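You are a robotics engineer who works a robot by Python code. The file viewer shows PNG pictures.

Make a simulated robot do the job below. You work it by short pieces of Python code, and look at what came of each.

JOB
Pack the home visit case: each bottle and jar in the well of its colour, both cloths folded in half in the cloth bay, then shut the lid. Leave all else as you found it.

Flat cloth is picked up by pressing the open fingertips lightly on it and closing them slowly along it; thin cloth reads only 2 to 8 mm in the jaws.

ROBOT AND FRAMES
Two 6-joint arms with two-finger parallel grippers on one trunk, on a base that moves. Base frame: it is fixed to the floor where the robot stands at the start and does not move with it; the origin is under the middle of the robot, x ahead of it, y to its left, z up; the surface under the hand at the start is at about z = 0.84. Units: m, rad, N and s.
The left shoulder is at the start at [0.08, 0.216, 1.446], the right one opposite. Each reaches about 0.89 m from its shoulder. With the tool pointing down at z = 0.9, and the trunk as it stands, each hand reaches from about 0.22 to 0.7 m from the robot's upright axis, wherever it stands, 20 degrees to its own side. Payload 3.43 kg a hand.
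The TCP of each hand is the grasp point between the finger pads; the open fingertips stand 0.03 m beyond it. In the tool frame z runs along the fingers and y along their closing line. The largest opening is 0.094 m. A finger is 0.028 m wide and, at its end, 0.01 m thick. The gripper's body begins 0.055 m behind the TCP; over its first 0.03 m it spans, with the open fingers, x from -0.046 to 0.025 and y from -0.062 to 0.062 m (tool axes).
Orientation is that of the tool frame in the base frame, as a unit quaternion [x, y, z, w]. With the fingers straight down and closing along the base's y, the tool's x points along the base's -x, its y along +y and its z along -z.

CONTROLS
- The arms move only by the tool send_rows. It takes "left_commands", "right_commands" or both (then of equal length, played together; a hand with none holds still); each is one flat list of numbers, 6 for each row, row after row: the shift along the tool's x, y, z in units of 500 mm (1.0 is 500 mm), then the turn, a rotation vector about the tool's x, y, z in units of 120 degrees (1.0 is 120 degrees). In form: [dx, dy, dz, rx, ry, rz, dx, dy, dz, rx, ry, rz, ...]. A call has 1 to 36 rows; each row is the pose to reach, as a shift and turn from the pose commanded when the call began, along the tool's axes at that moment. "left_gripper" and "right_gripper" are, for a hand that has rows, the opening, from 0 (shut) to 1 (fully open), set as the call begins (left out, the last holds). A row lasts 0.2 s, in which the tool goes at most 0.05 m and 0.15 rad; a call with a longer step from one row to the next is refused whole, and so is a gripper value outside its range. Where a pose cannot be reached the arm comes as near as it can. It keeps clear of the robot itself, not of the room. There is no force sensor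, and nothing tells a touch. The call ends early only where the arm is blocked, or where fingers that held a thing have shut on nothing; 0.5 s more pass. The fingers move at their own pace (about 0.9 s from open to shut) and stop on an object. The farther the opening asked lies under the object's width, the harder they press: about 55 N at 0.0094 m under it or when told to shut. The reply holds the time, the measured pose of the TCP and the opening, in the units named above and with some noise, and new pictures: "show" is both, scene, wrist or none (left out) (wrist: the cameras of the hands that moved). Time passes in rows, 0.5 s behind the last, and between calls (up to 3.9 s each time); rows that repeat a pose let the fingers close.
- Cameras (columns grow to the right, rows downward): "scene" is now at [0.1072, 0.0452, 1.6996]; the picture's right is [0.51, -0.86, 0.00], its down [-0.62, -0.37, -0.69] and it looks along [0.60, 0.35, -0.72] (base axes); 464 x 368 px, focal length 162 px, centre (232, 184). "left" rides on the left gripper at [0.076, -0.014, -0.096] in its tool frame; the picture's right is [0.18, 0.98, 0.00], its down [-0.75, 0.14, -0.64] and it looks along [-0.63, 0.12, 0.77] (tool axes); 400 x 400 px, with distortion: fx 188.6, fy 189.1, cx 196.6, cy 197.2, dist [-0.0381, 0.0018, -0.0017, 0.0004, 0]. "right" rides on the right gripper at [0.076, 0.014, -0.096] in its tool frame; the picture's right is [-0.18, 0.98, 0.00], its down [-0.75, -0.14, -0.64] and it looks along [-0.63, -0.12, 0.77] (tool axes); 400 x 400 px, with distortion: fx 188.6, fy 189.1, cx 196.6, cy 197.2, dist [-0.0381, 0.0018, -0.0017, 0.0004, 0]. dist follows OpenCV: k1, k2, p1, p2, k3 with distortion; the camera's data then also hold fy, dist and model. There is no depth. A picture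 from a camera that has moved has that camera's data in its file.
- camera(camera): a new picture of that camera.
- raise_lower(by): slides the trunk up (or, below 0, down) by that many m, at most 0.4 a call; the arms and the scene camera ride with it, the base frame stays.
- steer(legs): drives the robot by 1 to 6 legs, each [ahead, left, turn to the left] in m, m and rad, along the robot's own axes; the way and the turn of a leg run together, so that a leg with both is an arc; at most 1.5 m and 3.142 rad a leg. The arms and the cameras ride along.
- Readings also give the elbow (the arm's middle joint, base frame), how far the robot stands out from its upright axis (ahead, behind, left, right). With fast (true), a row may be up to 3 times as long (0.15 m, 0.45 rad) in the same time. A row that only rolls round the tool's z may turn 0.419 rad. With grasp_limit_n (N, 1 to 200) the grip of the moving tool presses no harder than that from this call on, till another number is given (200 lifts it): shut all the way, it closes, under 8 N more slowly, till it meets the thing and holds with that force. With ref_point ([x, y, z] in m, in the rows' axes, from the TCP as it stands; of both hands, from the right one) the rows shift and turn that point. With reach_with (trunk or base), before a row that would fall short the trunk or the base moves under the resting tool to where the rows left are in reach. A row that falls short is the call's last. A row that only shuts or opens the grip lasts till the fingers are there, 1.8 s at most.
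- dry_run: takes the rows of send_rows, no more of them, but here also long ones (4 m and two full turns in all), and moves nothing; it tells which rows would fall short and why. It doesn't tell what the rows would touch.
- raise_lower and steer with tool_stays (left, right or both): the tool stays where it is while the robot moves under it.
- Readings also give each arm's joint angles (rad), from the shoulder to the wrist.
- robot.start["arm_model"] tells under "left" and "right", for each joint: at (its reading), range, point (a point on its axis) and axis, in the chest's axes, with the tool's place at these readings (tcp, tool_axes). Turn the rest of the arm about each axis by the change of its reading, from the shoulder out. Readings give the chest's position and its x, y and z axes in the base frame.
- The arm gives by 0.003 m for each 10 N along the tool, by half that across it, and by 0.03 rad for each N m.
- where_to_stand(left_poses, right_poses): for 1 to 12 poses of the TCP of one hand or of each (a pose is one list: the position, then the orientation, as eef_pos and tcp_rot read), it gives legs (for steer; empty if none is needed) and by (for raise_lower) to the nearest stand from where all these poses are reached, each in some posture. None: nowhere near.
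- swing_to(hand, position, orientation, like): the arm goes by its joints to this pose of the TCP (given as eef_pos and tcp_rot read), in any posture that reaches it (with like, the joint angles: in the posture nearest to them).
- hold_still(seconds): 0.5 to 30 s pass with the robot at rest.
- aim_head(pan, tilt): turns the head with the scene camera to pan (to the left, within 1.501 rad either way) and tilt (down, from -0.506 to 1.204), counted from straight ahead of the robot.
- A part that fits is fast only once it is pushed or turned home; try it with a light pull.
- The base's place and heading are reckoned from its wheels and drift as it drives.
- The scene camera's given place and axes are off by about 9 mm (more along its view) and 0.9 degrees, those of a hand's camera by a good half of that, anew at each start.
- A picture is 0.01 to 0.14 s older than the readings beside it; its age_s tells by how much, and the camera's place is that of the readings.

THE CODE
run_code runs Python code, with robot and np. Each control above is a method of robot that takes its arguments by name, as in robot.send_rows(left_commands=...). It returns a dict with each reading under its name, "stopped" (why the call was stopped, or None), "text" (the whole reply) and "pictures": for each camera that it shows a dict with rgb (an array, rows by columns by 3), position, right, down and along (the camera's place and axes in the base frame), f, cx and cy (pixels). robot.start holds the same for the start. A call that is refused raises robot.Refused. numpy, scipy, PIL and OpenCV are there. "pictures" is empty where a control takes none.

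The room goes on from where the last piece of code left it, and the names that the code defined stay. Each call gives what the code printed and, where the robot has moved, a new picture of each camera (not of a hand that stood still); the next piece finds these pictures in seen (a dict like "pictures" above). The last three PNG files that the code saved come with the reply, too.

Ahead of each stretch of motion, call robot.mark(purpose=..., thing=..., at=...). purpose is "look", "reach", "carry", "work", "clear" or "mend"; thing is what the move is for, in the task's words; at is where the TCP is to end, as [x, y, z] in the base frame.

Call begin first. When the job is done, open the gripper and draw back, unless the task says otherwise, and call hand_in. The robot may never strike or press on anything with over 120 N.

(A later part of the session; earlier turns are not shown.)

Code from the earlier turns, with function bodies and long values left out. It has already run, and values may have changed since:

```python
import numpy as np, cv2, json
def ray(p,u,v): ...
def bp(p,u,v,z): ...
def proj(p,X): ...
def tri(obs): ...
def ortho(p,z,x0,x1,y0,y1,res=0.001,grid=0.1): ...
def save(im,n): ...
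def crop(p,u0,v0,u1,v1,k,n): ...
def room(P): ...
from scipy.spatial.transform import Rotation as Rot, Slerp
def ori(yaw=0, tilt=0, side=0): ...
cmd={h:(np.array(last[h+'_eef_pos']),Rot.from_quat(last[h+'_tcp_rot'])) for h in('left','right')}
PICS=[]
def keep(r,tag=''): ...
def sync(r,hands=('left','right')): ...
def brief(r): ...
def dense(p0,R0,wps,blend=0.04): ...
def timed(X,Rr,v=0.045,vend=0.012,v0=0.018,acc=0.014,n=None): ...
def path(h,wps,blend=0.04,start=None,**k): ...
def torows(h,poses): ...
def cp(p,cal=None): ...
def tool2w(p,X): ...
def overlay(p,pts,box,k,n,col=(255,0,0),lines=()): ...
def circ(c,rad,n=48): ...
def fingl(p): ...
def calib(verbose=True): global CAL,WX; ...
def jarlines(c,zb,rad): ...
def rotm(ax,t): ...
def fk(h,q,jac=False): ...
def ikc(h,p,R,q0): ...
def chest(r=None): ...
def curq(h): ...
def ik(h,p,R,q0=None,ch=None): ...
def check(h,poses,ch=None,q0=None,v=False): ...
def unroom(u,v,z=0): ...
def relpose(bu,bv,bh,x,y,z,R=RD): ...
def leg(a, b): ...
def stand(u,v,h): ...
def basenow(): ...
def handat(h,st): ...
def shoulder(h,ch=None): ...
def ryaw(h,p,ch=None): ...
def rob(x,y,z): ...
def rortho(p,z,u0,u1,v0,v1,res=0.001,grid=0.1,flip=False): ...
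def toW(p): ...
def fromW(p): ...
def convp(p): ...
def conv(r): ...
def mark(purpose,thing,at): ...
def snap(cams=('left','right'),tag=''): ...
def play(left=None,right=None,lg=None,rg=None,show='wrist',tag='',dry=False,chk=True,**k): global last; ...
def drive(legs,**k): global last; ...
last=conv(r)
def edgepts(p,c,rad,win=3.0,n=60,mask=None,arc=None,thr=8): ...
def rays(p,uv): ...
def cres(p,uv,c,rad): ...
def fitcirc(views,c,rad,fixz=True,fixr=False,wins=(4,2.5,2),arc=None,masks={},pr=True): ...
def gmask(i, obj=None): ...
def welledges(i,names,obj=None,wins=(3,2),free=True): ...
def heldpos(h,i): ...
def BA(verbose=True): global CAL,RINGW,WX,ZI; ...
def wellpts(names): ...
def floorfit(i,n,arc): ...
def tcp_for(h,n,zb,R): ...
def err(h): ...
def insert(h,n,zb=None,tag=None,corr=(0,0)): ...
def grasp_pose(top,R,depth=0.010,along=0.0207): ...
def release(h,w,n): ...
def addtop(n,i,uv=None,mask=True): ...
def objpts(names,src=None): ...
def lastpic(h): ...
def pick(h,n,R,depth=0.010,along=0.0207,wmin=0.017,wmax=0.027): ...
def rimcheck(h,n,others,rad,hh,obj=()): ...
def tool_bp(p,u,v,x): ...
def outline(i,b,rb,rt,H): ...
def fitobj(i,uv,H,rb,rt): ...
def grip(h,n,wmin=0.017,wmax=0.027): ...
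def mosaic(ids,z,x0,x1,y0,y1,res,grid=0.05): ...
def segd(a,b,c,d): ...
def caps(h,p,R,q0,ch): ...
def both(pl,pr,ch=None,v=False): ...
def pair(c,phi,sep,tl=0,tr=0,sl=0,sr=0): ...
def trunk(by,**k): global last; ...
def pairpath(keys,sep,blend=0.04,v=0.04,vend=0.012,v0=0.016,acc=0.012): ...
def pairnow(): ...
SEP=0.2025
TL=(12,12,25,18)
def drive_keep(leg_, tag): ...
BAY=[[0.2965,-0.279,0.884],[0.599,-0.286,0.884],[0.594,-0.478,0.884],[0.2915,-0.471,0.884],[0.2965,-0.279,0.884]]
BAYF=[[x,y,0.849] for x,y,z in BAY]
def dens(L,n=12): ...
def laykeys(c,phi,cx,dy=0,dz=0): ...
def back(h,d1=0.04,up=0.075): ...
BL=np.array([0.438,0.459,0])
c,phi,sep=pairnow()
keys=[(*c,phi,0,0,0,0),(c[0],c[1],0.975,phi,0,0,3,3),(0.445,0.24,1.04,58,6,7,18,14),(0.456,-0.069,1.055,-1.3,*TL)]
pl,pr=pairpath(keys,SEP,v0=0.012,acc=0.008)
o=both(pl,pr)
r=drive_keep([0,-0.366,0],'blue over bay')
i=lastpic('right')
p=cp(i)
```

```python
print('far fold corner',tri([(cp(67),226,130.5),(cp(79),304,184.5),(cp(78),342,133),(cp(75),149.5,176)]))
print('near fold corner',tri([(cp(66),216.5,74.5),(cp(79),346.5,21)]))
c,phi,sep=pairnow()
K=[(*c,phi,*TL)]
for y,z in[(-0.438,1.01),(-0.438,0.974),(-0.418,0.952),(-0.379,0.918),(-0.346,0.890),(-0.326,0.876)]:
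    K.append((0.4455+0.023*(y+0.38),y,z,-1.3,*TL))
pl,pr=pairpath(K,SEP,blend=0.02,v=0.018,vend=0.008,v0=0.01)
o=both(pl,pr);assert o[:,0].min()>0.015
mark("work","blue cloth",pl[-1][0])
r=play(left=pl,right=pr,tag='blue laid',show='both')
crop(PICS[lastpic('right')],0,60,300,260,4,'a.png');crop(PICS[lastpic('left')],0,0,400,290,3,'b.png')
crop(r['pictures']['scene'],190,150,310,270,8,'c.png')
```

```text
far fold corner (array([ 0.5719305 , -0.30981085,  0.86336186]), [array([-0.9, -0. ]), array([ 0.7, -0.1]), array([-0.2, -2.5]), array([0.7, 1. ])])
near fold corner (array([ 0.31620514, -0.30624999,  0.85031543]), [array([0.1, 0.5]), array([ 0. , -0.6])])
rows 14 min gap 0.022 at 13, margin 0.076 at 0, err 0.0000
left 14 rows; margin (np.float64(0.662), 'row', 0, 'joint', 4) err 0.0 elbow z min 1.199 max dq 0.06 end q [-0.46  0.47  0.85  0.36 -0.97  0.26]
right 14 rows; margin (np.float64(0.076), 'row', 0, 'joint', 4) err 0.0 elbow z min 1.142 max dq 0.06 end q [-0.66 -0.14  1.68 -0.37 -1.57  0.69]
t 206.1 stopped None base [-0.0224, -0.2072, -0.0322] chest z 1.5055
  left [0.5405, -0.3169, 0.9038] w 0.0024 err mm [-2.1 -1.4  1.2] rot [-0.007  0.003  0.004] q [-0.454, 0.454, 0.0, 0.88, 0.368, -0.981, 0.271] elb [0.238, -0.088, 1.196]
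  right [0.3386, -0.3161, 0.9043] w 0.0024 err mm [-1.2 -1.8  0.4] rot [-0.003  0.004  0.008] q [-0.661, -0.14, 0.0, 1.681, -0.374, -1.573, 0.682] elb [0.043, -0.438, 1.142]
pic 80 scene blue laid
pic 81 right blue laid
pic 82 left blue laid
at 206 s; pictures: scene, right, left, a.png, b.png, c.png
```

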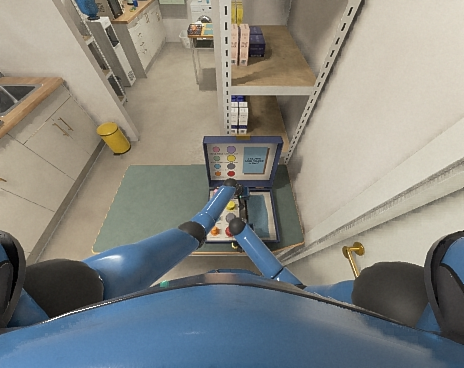

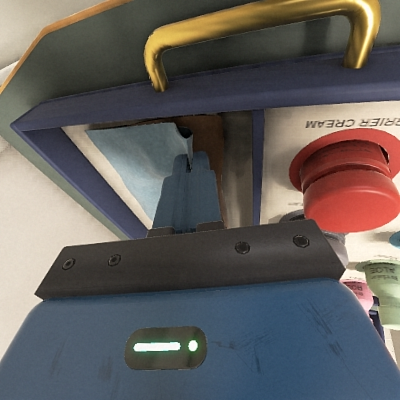

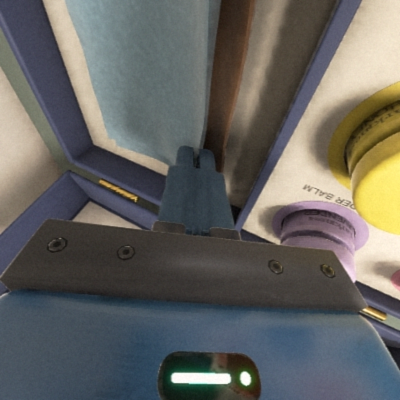

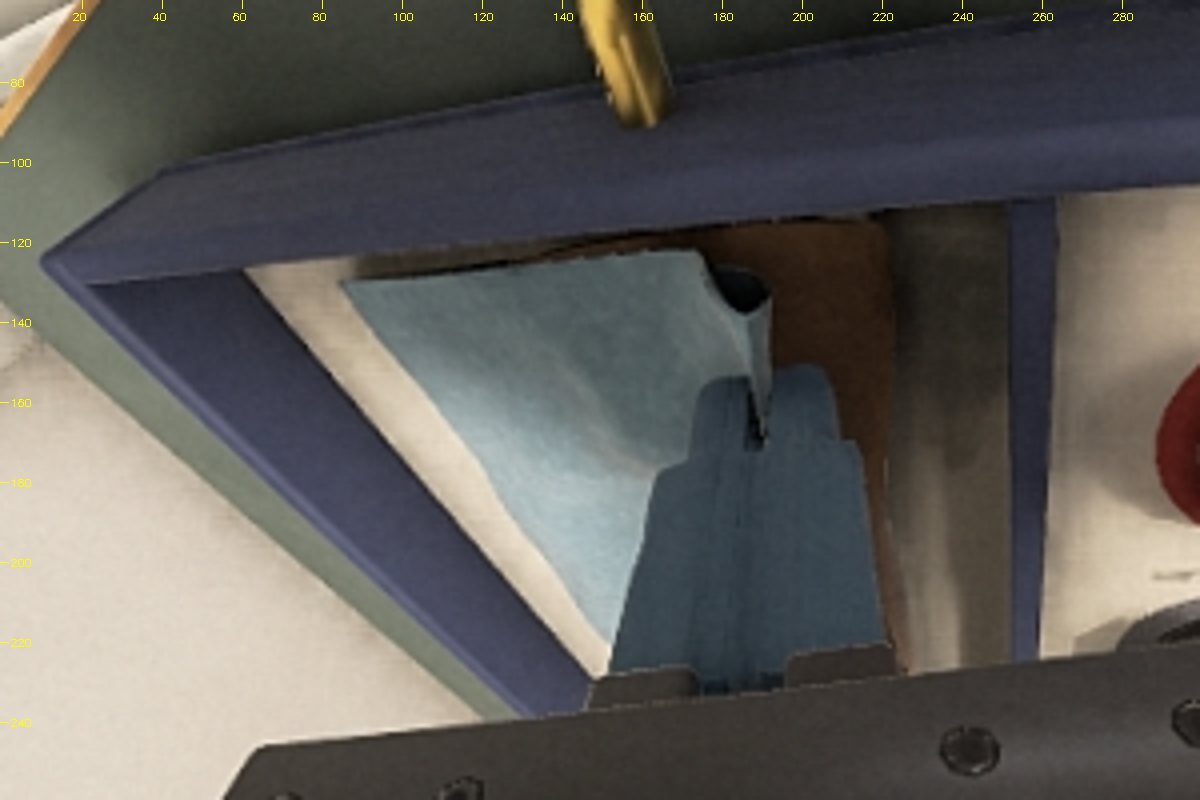

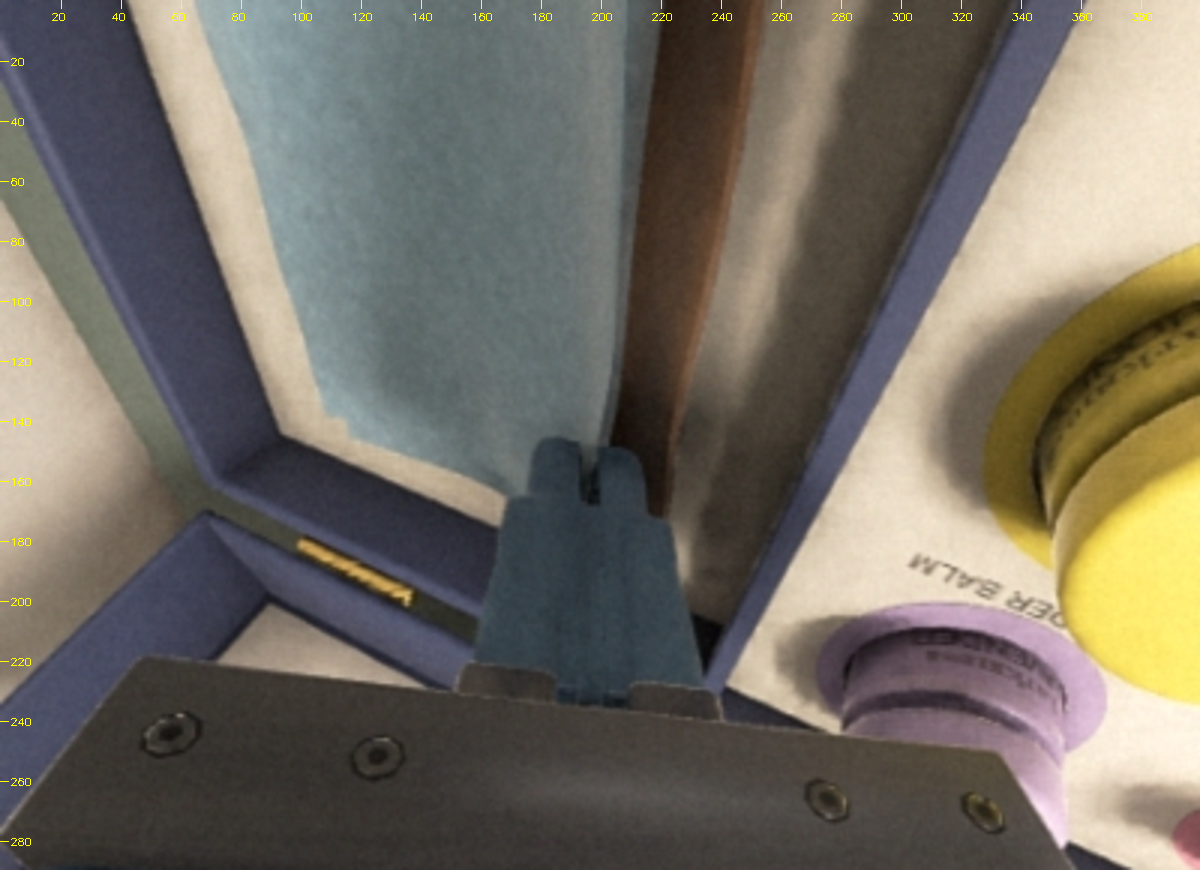

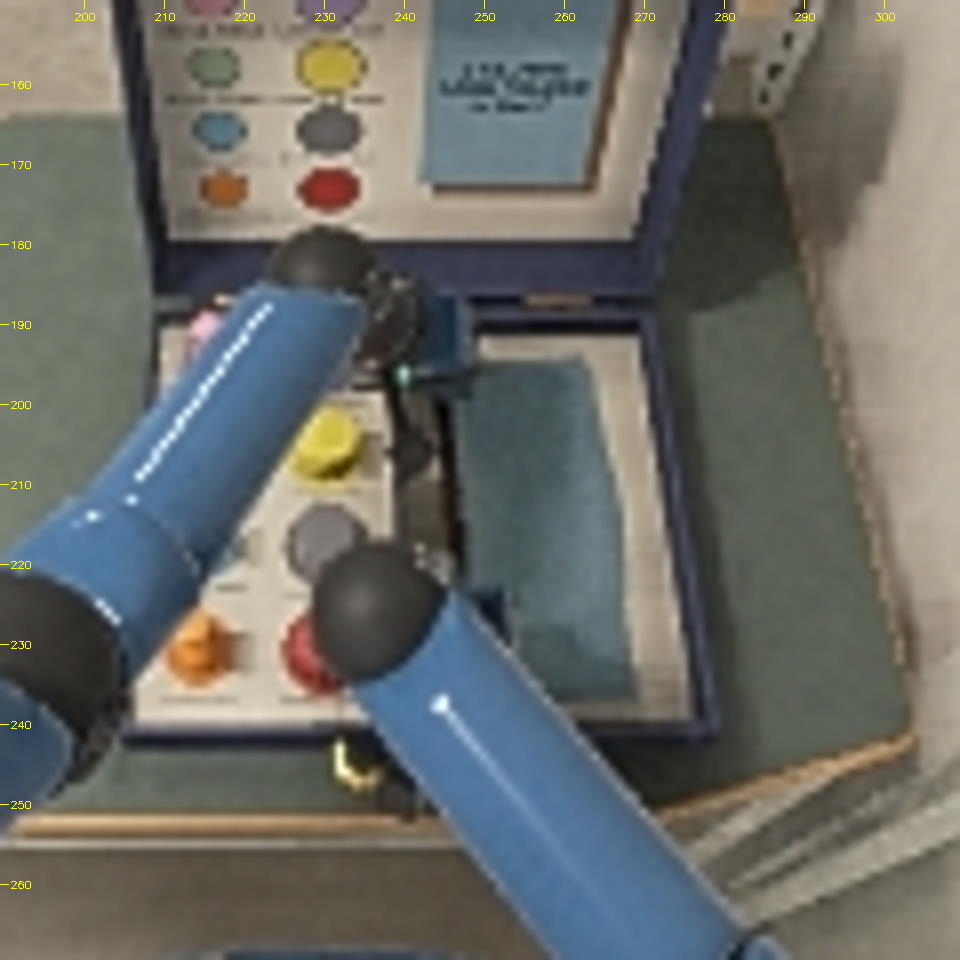

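```python
d=np.array([0,0.005,-0.004])
r=play(left=path('left',[(cmd['left'][0]+d,)],n=1),right=path('right',[(cmd['right'][0]+d,)],n=1),show=None)
mark("clear","blue cloth",cmd['left'][0]+[0,0.03,0.11])
r=play(left=[cmd['left']],right=[cmd['right']],lg=0.017,rg=0.017,show=None)
r=play(left=back('left',0.04,0.07),right=back('right',0.04,0.07),tag='blue in bay',show='both')
crop(PICS[lastpic('right')],0,0,400,290,3,'a.png');crop(PICS[lastpic('left')],0,0,400,290,3,'b.png')
save(mosaic([lastpic('left'),lastpic('right')],0.857,0.27,0.63,-0.52,-0.22,0.0004),'c.png')
```

```text
t 206.7 stopped None base [-0.0224, -0.2072, -0.0322] chest z 1.5055
  left [0.5407, -0.3118, 0.9] w 0.0024 err mm [-1.9 -1.3  1.4] rot [-0.005  0.003  0.006] q [-0.445, 0.45, 0.0, 0.873, 0.372, -0.974, 0.257] elb [0.239, -0.086, 1.196]
  right [0.3388, -0.31, 0.901] w 0.0024 err mm [-1.  -0.7  1.1] rot [-0.001  0.002  0.008] q [-0.677, -0.129, 0.0, 1.662, -0.374, -1.569, 0.702] elb [0.047, -0.437, 1.142]
t 207.5 stopped None base [-0.0224, -0.2072, -0.0322] chest z 1.5055
  left [0.541, -0.3128, 0.8997] w 0.0164 err mm [-1.6 -2.3  1.1] rot [-0.005  0.003  0.006] q [-0.445, 0.454, 0.0, 0.866, 0.374, -0.97, 0.257] elb [0.239, -0.088, 1.196]
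  right [0.3382, -0.3109, 0.9005] w 0.0176 err mm [-1.6 -1.6  0.6] rot [-0.001  0.002  0.008] q [-0.675, -0.131, 0.0, 1.662, -0.374, -1.567, 0.7] elb [0.047, -0.437, 1.142]
left 8 rows; margin (np.float64(0.643), 'row', 7, 'joint', 4) err 0.0 elbow z min 1.175 max dq 0.11 end q [-0.4   0.33  1.39  0.33 -1.36  0.35]
right 8 rows; margin (np.float64(0.101), 'row', 7, 'joint', 4) err 0.0 elbow z min 1.141 max dq 0.06 end q [-0.75 -0.1   1.96 -0.39 -1.91  0.65]
t 209.5 stopped None base [-0.0224, -0.2072, -0.0322] chest z 1.5055
  left [0.5336, -0.2849, 1.0052] w 0.0164 err mm [-1.9 -1.5  1.1] rot [-0.005  0.003  0.006] q [-0.4, 0.33, 0.0, 1.395, 0.328, -1.367, 0.361] elb [0.207, -0.063, 1.175]
  right [0.3305, -0.2881, 1.0083] w 0.0176 err mm [-1.7 -1.3  1.2] rot [-0.001  0.002  0.008] q [-0.749, -0.105, 0.0, 1.974, -0.393, -1.908, 0.641] elb [0.054, -0.431, 1.141]
pic 83 scene blue in bay
pic 84 right blue in bay
pic 85 left blue in bay
at 210 s; pictures: scene, right, left, a.png, b.png, c.png
```

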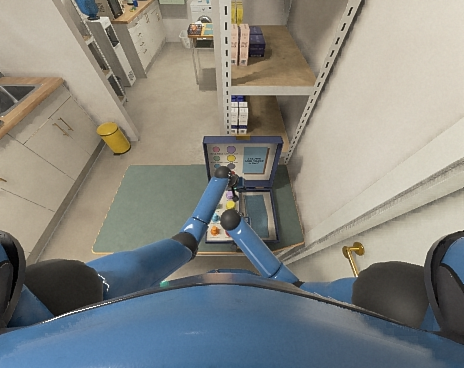

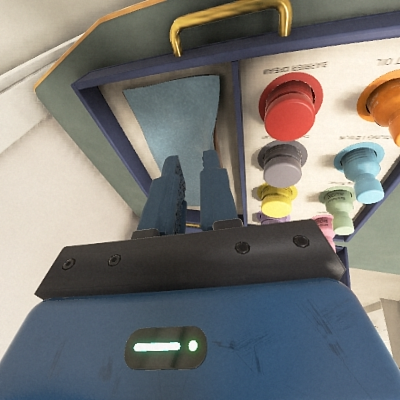

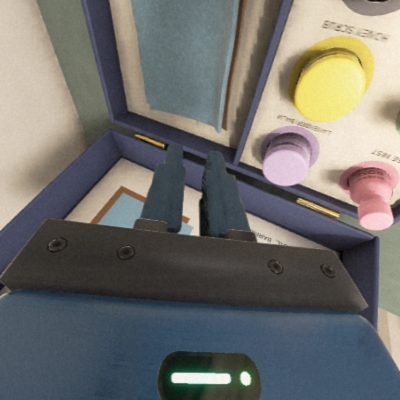

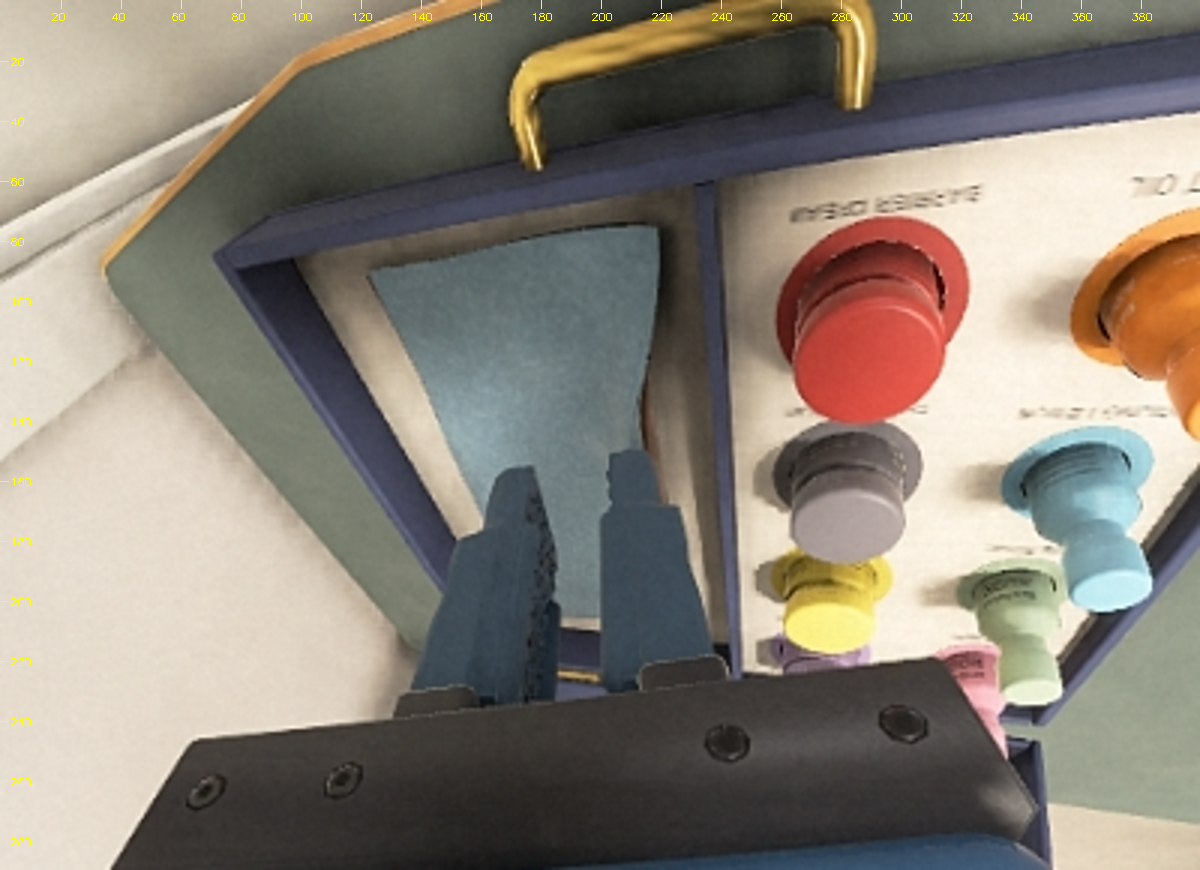

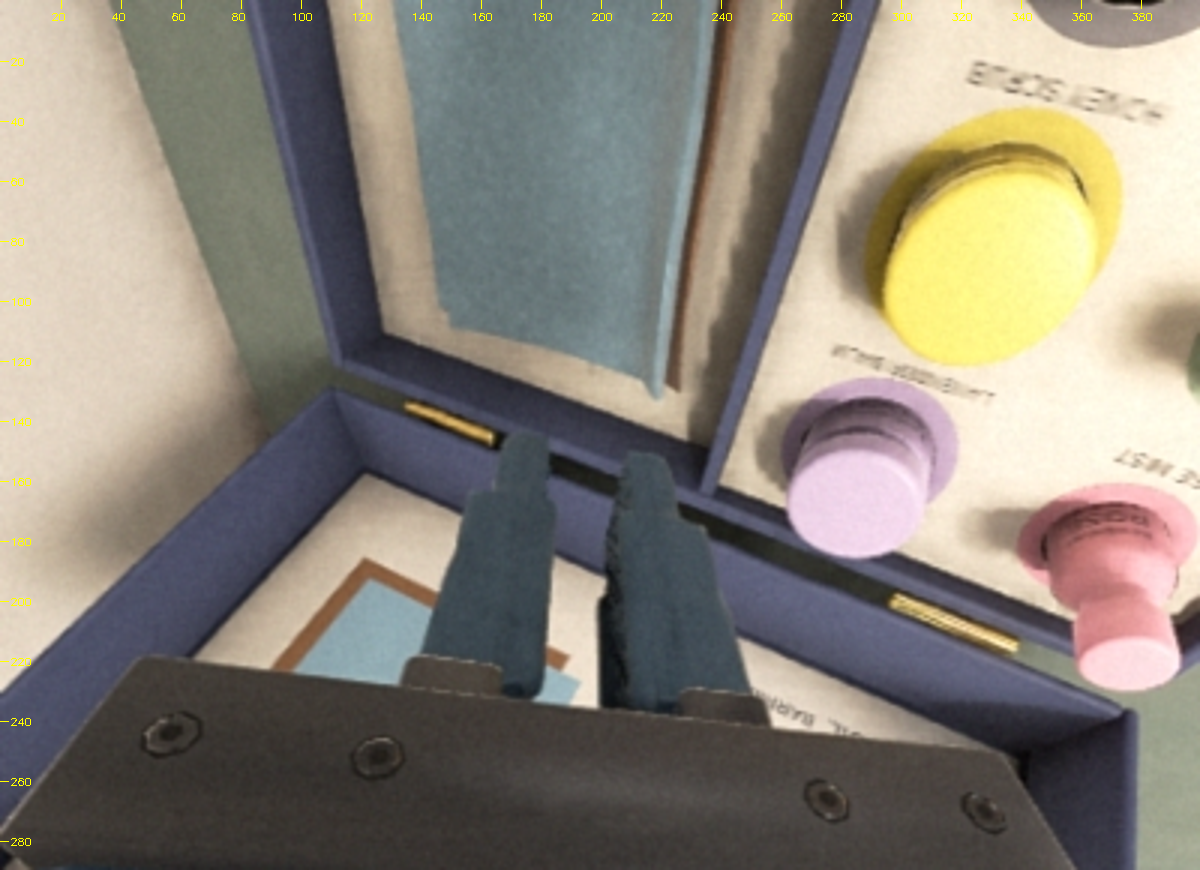

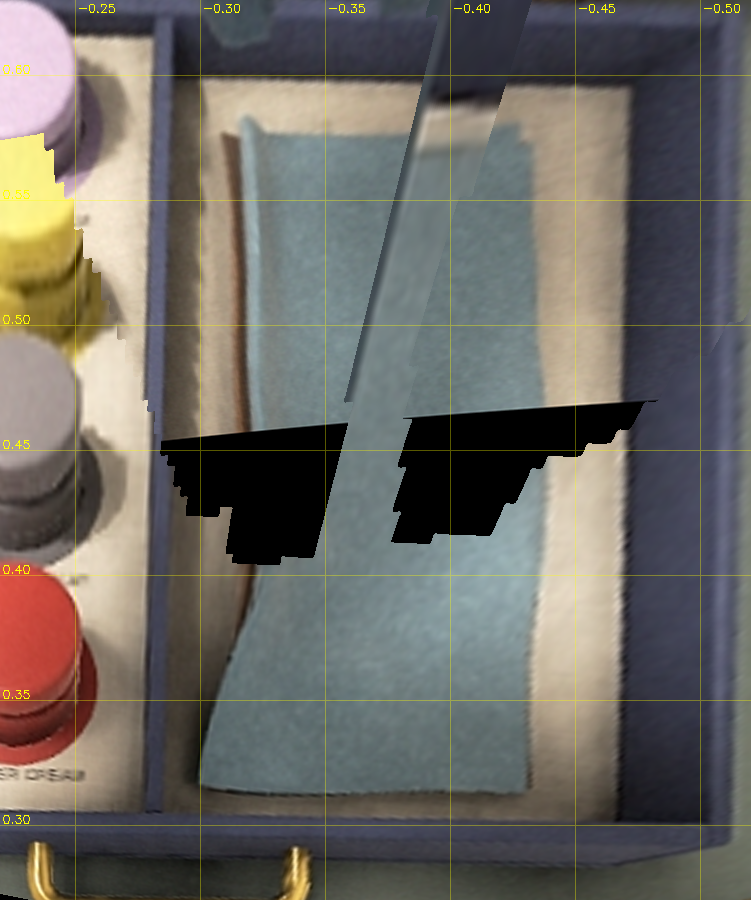

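```python
for h in cmd: cmd[h]=(np.array(last[h+'_eef_pos'])-[-0.001,0,0.0008],Rot.from_quat(last[h+'_tcp_rot']))
Rt=ori(-1.3,42);pin=np.array([0.694,-0.294,1.215]);hv=pin-Rt.apply([0,0,0.085])
pl=path('left',[((0.50,-0.10,1.01),ori(-1,12,-10)),((0.42,0.10,1.01),ori(0,8))],blend=0.05)
pr=path('right',[((0.40,-0.31,1.10),ori(-1.3,36,-6)),((0.55,-0.295,1.275),ori(-1.3,46)),(hv,Rt)],blend=0.06)
pr=[cmd['right']]*4+pr
o=both(pl,pr,v=True);print(hv)
play(left=pl,right=pr,dry=True)
```

```text
0 gap 0.026 (2, 3) L [-0.38  0.31  1.43  0.31 -1.4   0.35] 0.0 R [-0.75 -0.1   1.97 -0.39 -1.91  0.64] 0.0
1 gap 0.037 (2, 3) L [-0.34  0.27  1.5   0.28 -1.45  0.33] 0.0 R [-0.75 -0.1   1.97 -0.39 -1.91  0.64] 0.0
2 gap 0.052 (2, 3) L [-0.28  0.22  1.59  0.24 -1.52  0.29] 0.0 R [-0.75 -0.1   1.97 -0.39 -1.91  0.64] 0.0
3 gap 0.069 (2, 3) L [-0.22  0.17  1.67  0.2  -1.58  0.23] 0.0 R [-0.75 -0.1   1.97 -0.39 -1.91  0.64] 0.0
4 gap 0.095 (2, 3) L [-0.15  0.13  1.74  0.15 -1.63  0.17] 0.0 R [-0.74 -0.11  2.01 -0.41 -1.88  0.62] 0.0
5 gap 0.129 (2, 3) L [-0.07  0.08  1.8   0.13 -1.67  0.1 ] 0.0 R [-0.71 -0.13  2.07 -0.42 -1.83  0.6 ] 0.0
6 gap 0.169 (2, 3) L [ 0.02  0.04  1.85  0.11 -1.71  0.01] 0.0 R [-0.68 -0.15  2.15 -0.43 -1.75  0.57] 0.0
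7 gap 0.207 (2, 3) L [ 0.11  0.01  1.89  0.09 -1.74 -0.07] 0.0 R [-0.63 -0.16  2.22 -0.43 -1.66  0.53] 0.0
8 gap 0.238 (0, 3) L [ 0.19 -0.01  1.92  0.07 -1.76 -0.15] 0.0 R [-0.59 -0.14  2.26 -0.42 -1.61  0.48] 0.0
9 gap 0.256 (0, 3) L [ 0.26 -0.02  1.93  0.06 -1.77 -0.21] 0.0 R [-0.54 -0.05  2.27 -0.39 -1.65  0.41] 0.0
10 gap 0.264 (0, 1) L [ 0.3  -0.03  1.94  0.05 -1.77 -0.26] 0.0 R [-0.5   0.05  2.27 -0.37 -1.69  0.35] 0.0
11 gap 0.266 (0, 1) L [ 0.33 -0.03  1.94  0.04 -1.78 -0.29] 0.0 R [-0.47  0.15  2.25 -0.34 -1.72  0.3 ] 0.0
12 gap 0.271 (0, 1) L [ 0.33 -0.03  1.94  0.04 -1.78 -0.29] 0.0 R [-0.44  0.25  2.22 -0.32 -1.74  0.26] 0.0
13 gap 0.272 (0, 0) L [ 0.33 -0.03  1.94  0.04 -1.78 -0.29] 0.0 R [-0.41  0.34  2.16 -0.29 -1.73  0.24] 0.0
14 gap 0.276 (0, 0) L [ 0.33 -0.03  1.94  0.04 -1.78 -0.29] 0.0 R [-0.38  0.44  2.05 -0.26 -1.74  0.23] 0.0
15 gap 0.279 (0, 0) L [ 0.33 -0.03  1.94  0.04 -1.78 -0.29] 0.0 R [-0.36  0.5   1.95 -0.24 -1.72  0.22] 0.0
16 gap 0.282 (0, 0) L [ 0.33 -0.03  1.94  0.04 -1.78 -0.29] 0.0 R [-0.34  0.54  1.88 -0.23 -1.71  0.22] 0.0
17 gap 0.283 (0, 0) L [ 0.33 -0.03  1.94  0.04 -1.78 -0.29] 0.0 R [-0.34  0.57  1.84 -0.22 -1.7   0.22] 0.0
rows 18 min gap 0.026 at 0, margin 0.102 at 0, err 0.0000
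[ 0.63713854 -0.29270963  1.27816731]
left 18 rows; margin (np.float64(0.231), 'row', 17, 'joint', 4) err 0.0 elbow z min 1.142 max dq 0.09 end q [ 0.33 -0.03  1.94  0.04 -1.78 -0.29]
right 18 rows; margin (np.float64(0.102), 'row', 0, 'joint', 4) err 0.0 elbow z min 1.141 max dq 0.11 end q [-0.34  0.57  1.84 -0.22 -1.7   0.22]
18 rows every row is in reach
at 210 s; pictures: scene
```

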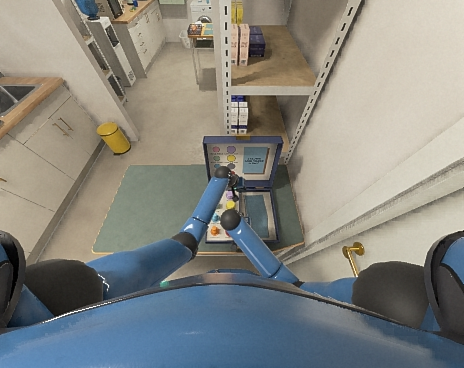

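```python
mark("reach","lid",pin-Rt.apply([0,0,0.02]))
r=play(left=pl,right=pr,rg=0.094,tag='before tab',show='both')
i=lastpic('right');crop(PICS[i],60,40,340,260,5,'a.png')
crop(r['pictures']['scene'],190,120,310,260,8,'c.png')
```

```text
left 18 rows; margin (np.float64(0.231), 'row', 17, 'joint', 4) err 0.0 elbow z min 1.142 max dq 0.09 end q [ 0.33 -0.03  1.94  0.04 -1.78 -0.29]
right 18 rows; margin (np.float64(0.102), 'row', 0, 'joint', 4) err 0.0 elbow z min 1.141 max dq 0.11 end q [-0.34  0.57  1.84 -0.22 -1.7   0.22]
t 213.6 stopped None base [-0.0224, -0.2073, -0.0322] chest z 1.5055
  left [0.42, 0.1005, 1.0108] w 0.0164 err mm [0.  0.5 0.8] rot [ 0.002  0.001 -0.005] q [0.33, -0.03, 0.0, 1.944, 0.04, -1.78, -0.291] elb [0.093, 0.008, 1.142]
  right [0.6369, -0.2934, 1.2787] w 0.0936 err mm [-0.2 -0.7  0.5] rot [-0.003 -0.003  0.001] q [-0.339, 0.565, 0.0, 1.843, -0.223, -1.696, 0.218] elb [0.27, -0.362, 1.22]
pic 86 scene before tab
pic 87 right before tab
pic 88 left before tab
at 214 s; pictures: scene, right, left, a.png, c.png
```

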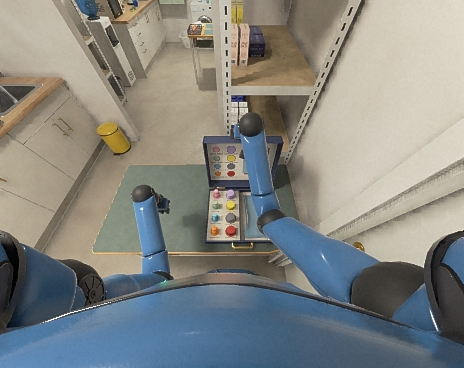

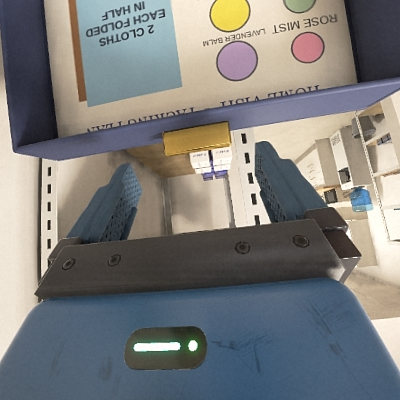

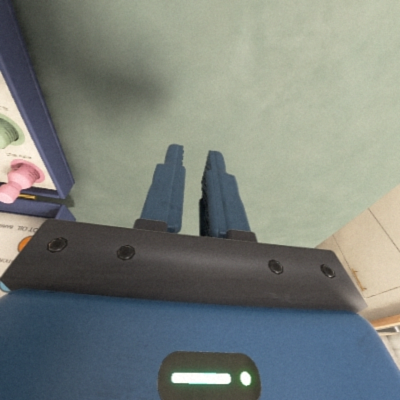

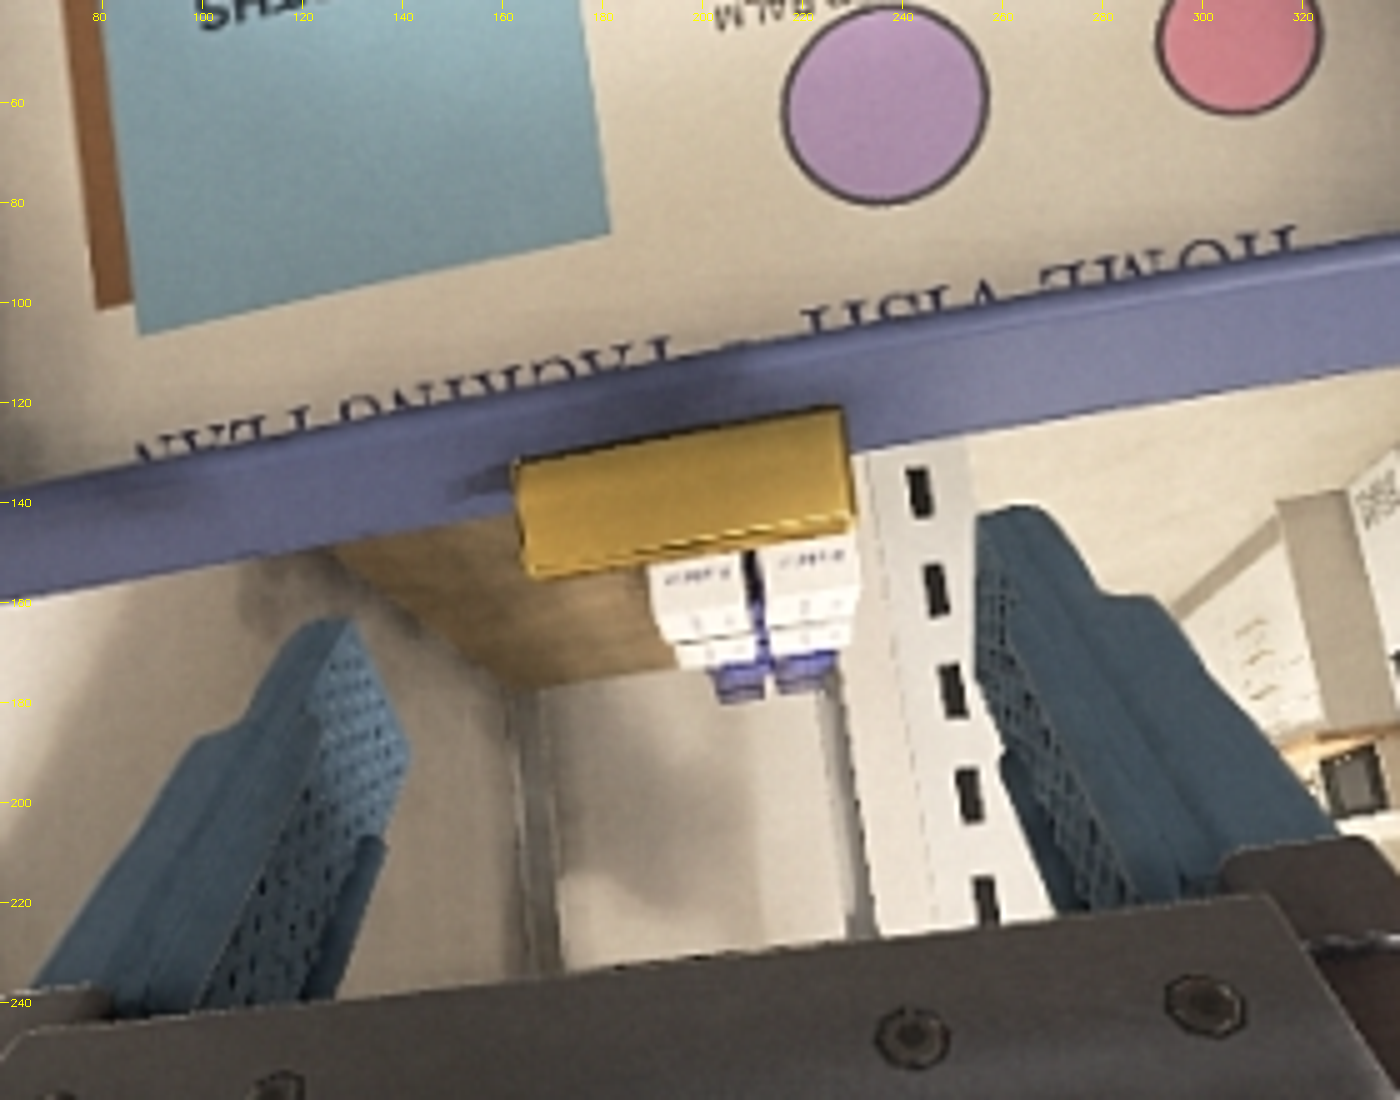

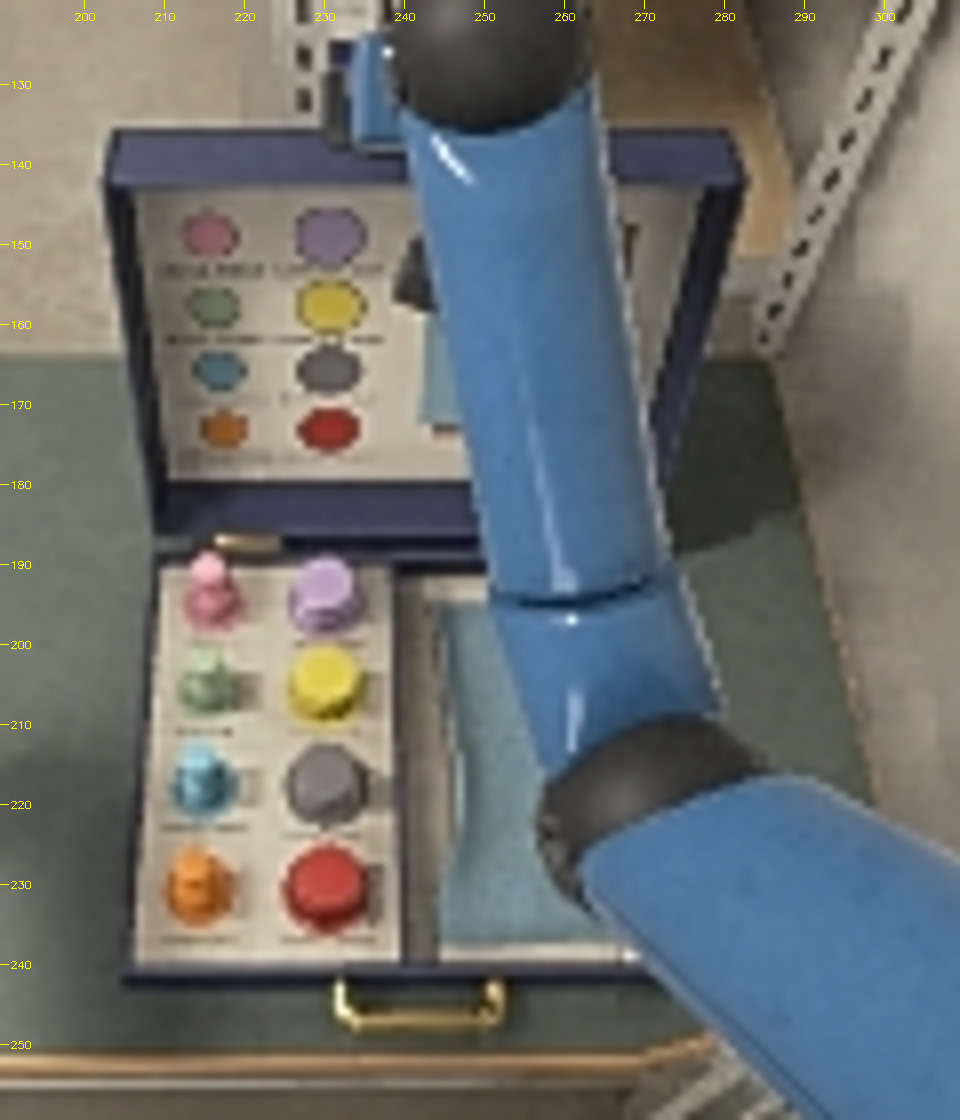

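```python
p=cp(87)
crop(p,0,100,100,190,8,'a.png');crop(p,145,105,250,170,10,'b.png')
Rk=Rot.from_euler('z',-1.3,degrees=True)
def K_(P): return Rk.inv().apply(np.array(P)-[0.61,-0.2935,0]).round(4)   # case frame: origin near the hinge's middle
def bpy(p,u,v,yk):
    o,d=ray(p,u,v);o2=Rk.inv().apply(o-[0.61,-0.2935,0]);d2=Rk.inv().apply(d);return (o2+d2*(yk-o2[1])/d2[1]).round(4)
for n,obs in{'case rim far right outer':[(cp(67),110.5,121),(cp(85),110.5,120.5),(cp(62),70,163),(cp(56),106,82),(cp(16),26,213.5)],
 'lid rim hinge right':[(cp(67),110,130.5),(cp(62),69,173.5),(cp(56),104.5,89.5),(cp(16),30,219.5),(cp(17),19,214.3)],
 'lid rim hinge left':[(cp(56),323,163),(cp(67),380,236.5),(cp(17),323,171),(cp(20),112.5,148),(cp(55),301,204)],
 'case rim far left':[(cp(56),328,155.5),(cp(17),322.5,160),(cp(20),110.5,136.5),(cp(55),302.5,199)],
 'pin R a':[(cp(67),134.5,135.5),(cp(62),99.5,184.5),(cp(56),126,93.5),(cp(16),51,213.5),(cp(17),46,205)],
 'pin L b':[(cp(67),340,214),(cp(56),291,147.5),(cp(17),277,171.5),(cp(20),12.5,144)],
 'case near right outer':[(cp(55),60.5,61),(cp(66),72,85),(cp(61),12,127),(cp(59),205.5,20)]}.items():
    X,e=tri(obs);print(n,K_(X),np.abs(e).max())
for yk in(-0.190,-0.193,-0.196):print(yk,'rim corner',bpy(p,12.5,149,yk),'back corner',bpy(p,57,160.5,yk),'rim lower',bpy(p,0,37,yk))
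```

```text
case rim far right outer [-0.0056 -0.1904  0.8844] 2.1
lid rim hinge right [ 0.0049 -0.1902  0.89  ] 1.6
lid rim hinge left [0.0056 0.1947 0.8888] 1.6
case rim far left [-0.0047  0.1953  0.8827] 1.3
pin R a [-8.000e-04 -1.429e-01  8.881e-01] 1.8
pin L b [-0.0225  0.1342  0.9179] 6.7
case near right outer [-0.321  -0.1954  0.8814] 0.3
-0.19 rim corner [ 0.0607 -0.19    1.2006] back corner [ 0.1172 -0.19    1.1942] rim lower [ 0.039  -0.19    1.0813]
-0.193 rim corner [ 0.0629 -0.193   1.1991] back corner [ 0.1203 -0.193   1.1926] rim lower [ 0.0409 -0.193   1.0781]
-0.196 rim corner [ 0.0652 -0.196   1.1977] back corner [ 0.1234 -0.196   1.1911] rim lower [ 0.0429 -0.196   1.0749]
at 214 s; pictures: a.png, b.png
```

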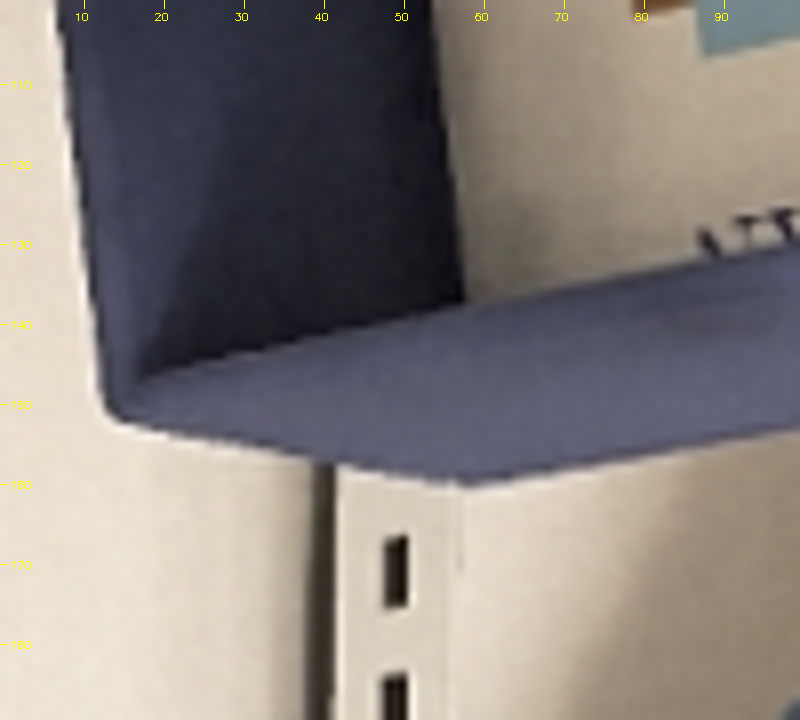

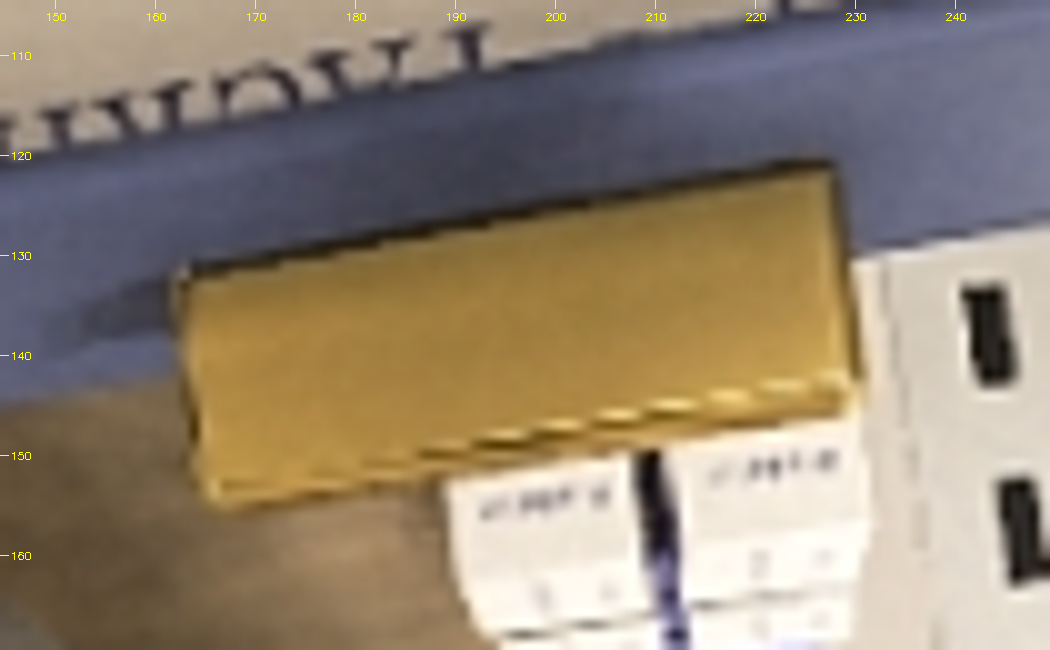

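```python
HZ=0.8855;AL=100.8
def lidpt(rad,nrm,yk,al):
    a=np.radians(al);er=np.array([-np.cos(a),0,np.sin(a)]);en=np.array([np.sin(a),0,np.cos(a)])
    return np.array([0.61,-0.2935,HZ])+Rk.apply(rad*er+nrm*en+[0,yk,0])
def lidco(P,al=None):
    a=np.radians(AL if al is None else al);q=Rk.inv().apply(np.array(P)-[0.61,-0.2935,HZ])
    return np.array([q@[-np.cos(a),0,np.sin(a)],q@[np.sin(a),0,np.cos(a)],q[1]])
def bpl(p,u,v,k,val,al=None):
    o,d=ray(p,u,v);a=lidco(o,al);b=lidco(o+d,al)-a;return (a+b*(val-a[k])/b[k]).round(4)
print('rim corner',bpl(p,13.5,151,2,-0.1925),'back',bpl(p,57,160.2,2,-0.1925))
tb=[bpl(p,u,v,0,0.3205) for u,v in[(161.7,131),(227.7,120.2)]];print('tab base',tb)
n0=(tb[0][1]+tb[1][1])/2
tt=[bpl(p,u,v,1,n0) for u,v in[(164,152.5),(230.3,142)]];print('tab top',tt)
print('tab top back',[bpl(p,u,v,0,tt[0][0]) for u,v in[(167,155.5),(229,145.8)]])
print('front wall edges',bpl(p,200,112.5,0,0.3205),bpl(p,250,126.3,0,0.3205))
```

```text
rim corner [ 0.322   0.0034 -0.1925] back [ 0.324   0.0602 -0.1925]
tab base [array([ 0.3205,  0.0342, -0.0353]), array([0.3205, 0.0371, 0.0374])]
tab top [array([ 0.3438,  0.0356, -0.0364]), array([0.3442, 0.0356, 0.0369])]
tab top back [array([ 0.3438,  0.054 , -0.038 ]), array([0.3438, 0.0559, 0.0368])]
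front wall edges [0.3205 0.0038 0.0103] [0.3205 0.0729 0.0671]
at 214 s; pictures: none, as the robot has not moved
```

```python
PA=0.023
def tabpose(rad,nrm,yk,al,tilt):
    R=ori(-1.3,tilt);return lidpt(rad,nrm,yk,al)-R.apply([0,0,PA]),R
g,R_=tabpose(0.350,0.030,0.001,AL,40)
r=play(right=path('right',[(g,R_)],vend=0.008),tag='at tab')
i=lastpic('right');crop(PICS[i],110,110,290,240,7,'a.png')
```

```text
right 4 rows; margin (np.float64(0.35), 'row', 0, 'joint', 4) err 0.0 elbow z min 1.223 max dq 0.09 end q [-0.3   0.64  1.58 -0.19 -1.54  0.23]
t 215.0 stopped None base [-0.0224, -0.2072, -0.0322] chest z 1.5055
  left [0.4198, 0.1005, 1.0109] w 0.0164 err mm [-0.2  0.5  0.9] rot [ 0.002  0.001 -0.005] q [0.33, -0.03, 0.0, 1.944, 0.04, -1.78, -0.291] elb [0.093, 0.008, 1.142]
  right [0.6895, -0.2954, 1.2415] w 0.0936 err mm [-0.8 -1.1  0.2] rot [-0.004 -0.006 -0.001] q [-0.3, 0.635, 0.0, 1.583, -0.188, -1.538, 0.229] elb [0.292, -0.365, 1.236]
pic 89 right at tab
at 215 s; pictures: scene, right, a.png
```

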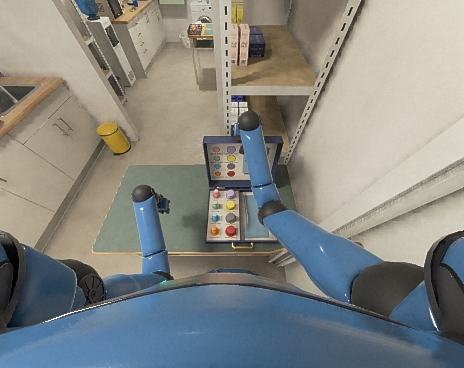

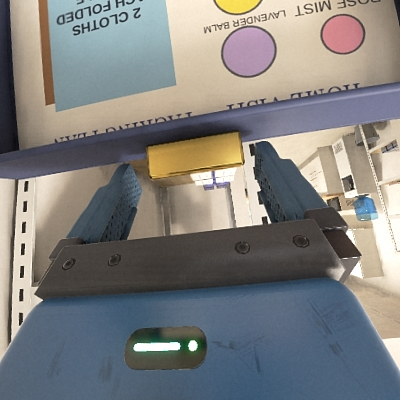

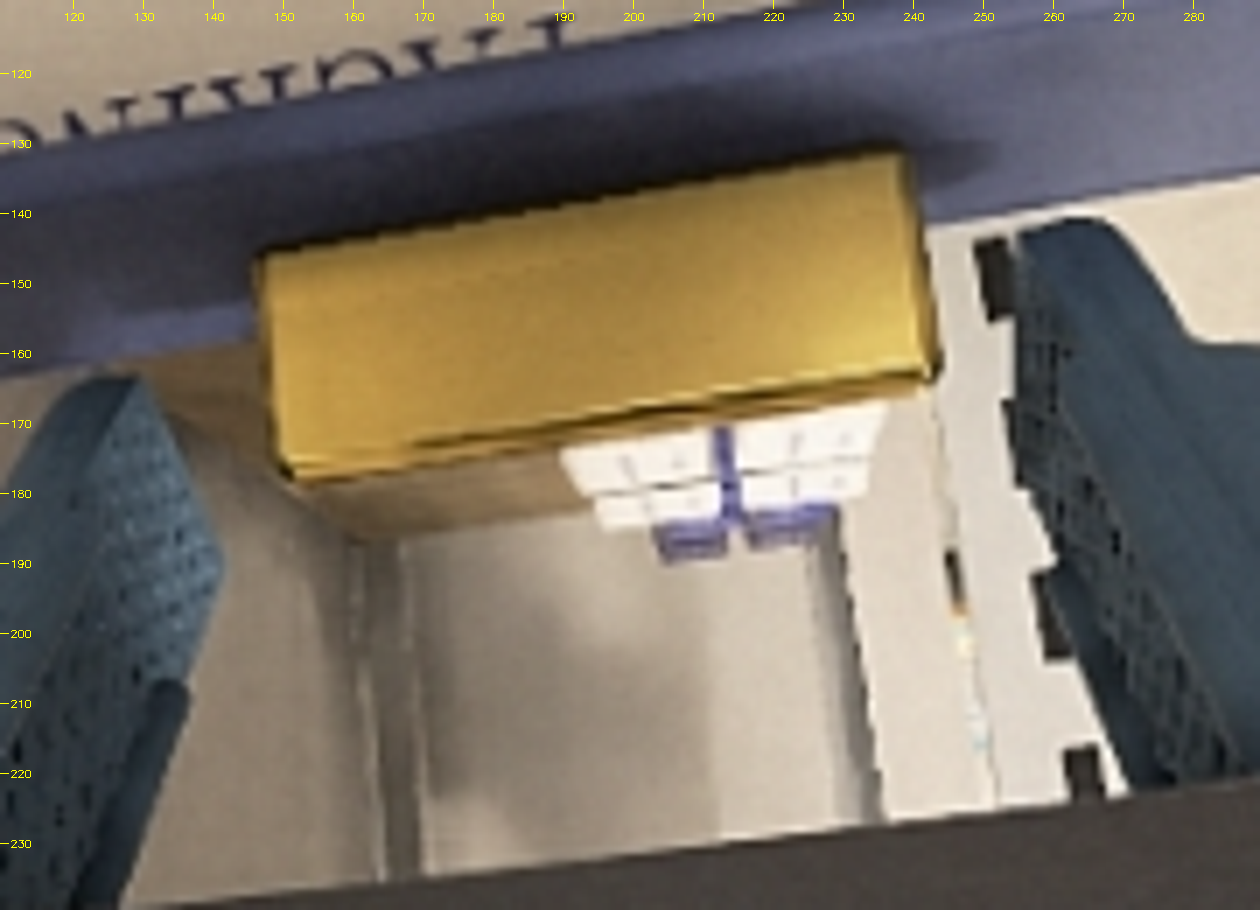

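```python
for n,a,b_ in[('base R',(161.7,131),(145.6,145.2)),('base L',(227.7,120.2),(239.3,130)),('top R',(164,152.5),(148.6,175.8)),('top L',(230.3,142),(243.8,161))]:
    X,e=tri([(cp(87),*a),(cp(89),*b_)]);print(n,lidco(X).round(4),np.abs(e).max())
p=cp(89)
print('top back',bpl(p,153,178.8,0,0.3465),bpl(p,241.5,166,0,0.3465))
print('pivot now',lidco(p['tp']+p['tR'].apply([0,0,PA])).round(4))
def arc(rad,nrm,yk,a0,a1,N,tl=(40,38,28)):
    t=np.arange(1,N+1)/N;s_=t*t*(3-2*t)*0.7+0.3*t;al=a0+(a1-a0)*s_
    return [tabpose(rad,nrm,yk,a,np.interp(a,[0,50,AL],tl[::-1])) for a in al],al
ps,al=arc(0.343,0.035,0.001,AL,0,24)
q=curq('right')
for (P,R),a in list(zip(ps,al))[::3]+[(ps[-1],al[-1])]:
    q,e,mar,pts=ik('right',P,R,q);print(round(a),P.round(3),q.round(2),'elbow',pts[2].round(3),'wrist',pts[4].round(3))
play(right=ps,dry=True)
```

```text
base R [ 0.3256  0.0203 -0.0316] 0.4
base L [0.3277 0.016  0.0353] 0.1
top R [ 0.3484  0.0171 -0.0314] 0.4
top L [0.349  0.0138 0.0349] 0.2
top back [ 0.3465  0.0532 -0.0405] [0.3465 0.0555 0.039 ]
pivot now [ 3.502e-01  2.930e-02 -2.000e-04]
99 [ 0.685 -0.294  1.236] [-0.3   0.62  1.59 -0.19 -1.54  0.23] elbow [ 0.287 -0.365  1.232] wrist [ 0.553 -0.291  1.393]
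91 [ 0.634 -0.293  1.246] [-0.33  0.53  1.81 -0.21 -1.67  0.23] elbow [ 0.26  -0.366  1.211] wrist [ 0.503 -0.29   1.404]
77 [ 0.555 -0.291  1.246] [-0.4   0.38  2.08 -0.25 -1.8   0.25] elbow [ 0.212 -0.37   1.182] wrist [ 0.426 -0.288  1.405]
62 [ 0.464 -0.289  1.222] [-0.5   0.16  2.33 -0.31 -1.86  0.31] elbow [ 0.138 -0.388  1.153] wrist [ 0.336 -0.286  1.382]
45 [ 0.377 -0.287  1.17 ] [-0.66 -0.12  2.46 -0.38 -1.78  0.47] elbow [ 0.048 -0.435  1.141] wrist [ 0.254 -0.284  1.334]
28 [ 0.312 -0.286  1.098] [-0.83 -0.36  2.42 -0.42 -1.63  0.7 ] elbow [-0.01  -0.496  1.153] wrist [ 0.199 -0.283  1.269]
14 [ 0.274 -0.285  1.023] [-0.94 -0.47  2.26 -0.43 -1.46  0.91] elbow [-0.025 -0.534  1.166] wrist [ 0.169 -0.282  1.199]
4 [ 0.259 -0.285  0.964] [-0.98 -0.49  2.1  -0.42 -1.33  1.02] elbow [-0.025 -0.542  1.168] wrist [ 0.161 -0.282  1.144]
0 [ 0.256 -0.284  0.941] [-0.98 -0.48  2.02 -0.42 -1.28  1.04] elbow [-0.023 -0.54   1.167] wrist [ 0.16  -0.282  1.122]
right 24 rows; margin (np.float64(0.104), 'row', 13, 'joint', 2) err 0.0 elbow z min 1.141 max dq 0.1 end q [-0.98 -0.48  2.02 -0.42 -1.28  1.04]
24 rows every row is in reach
at 215 s; pictures: scene
```

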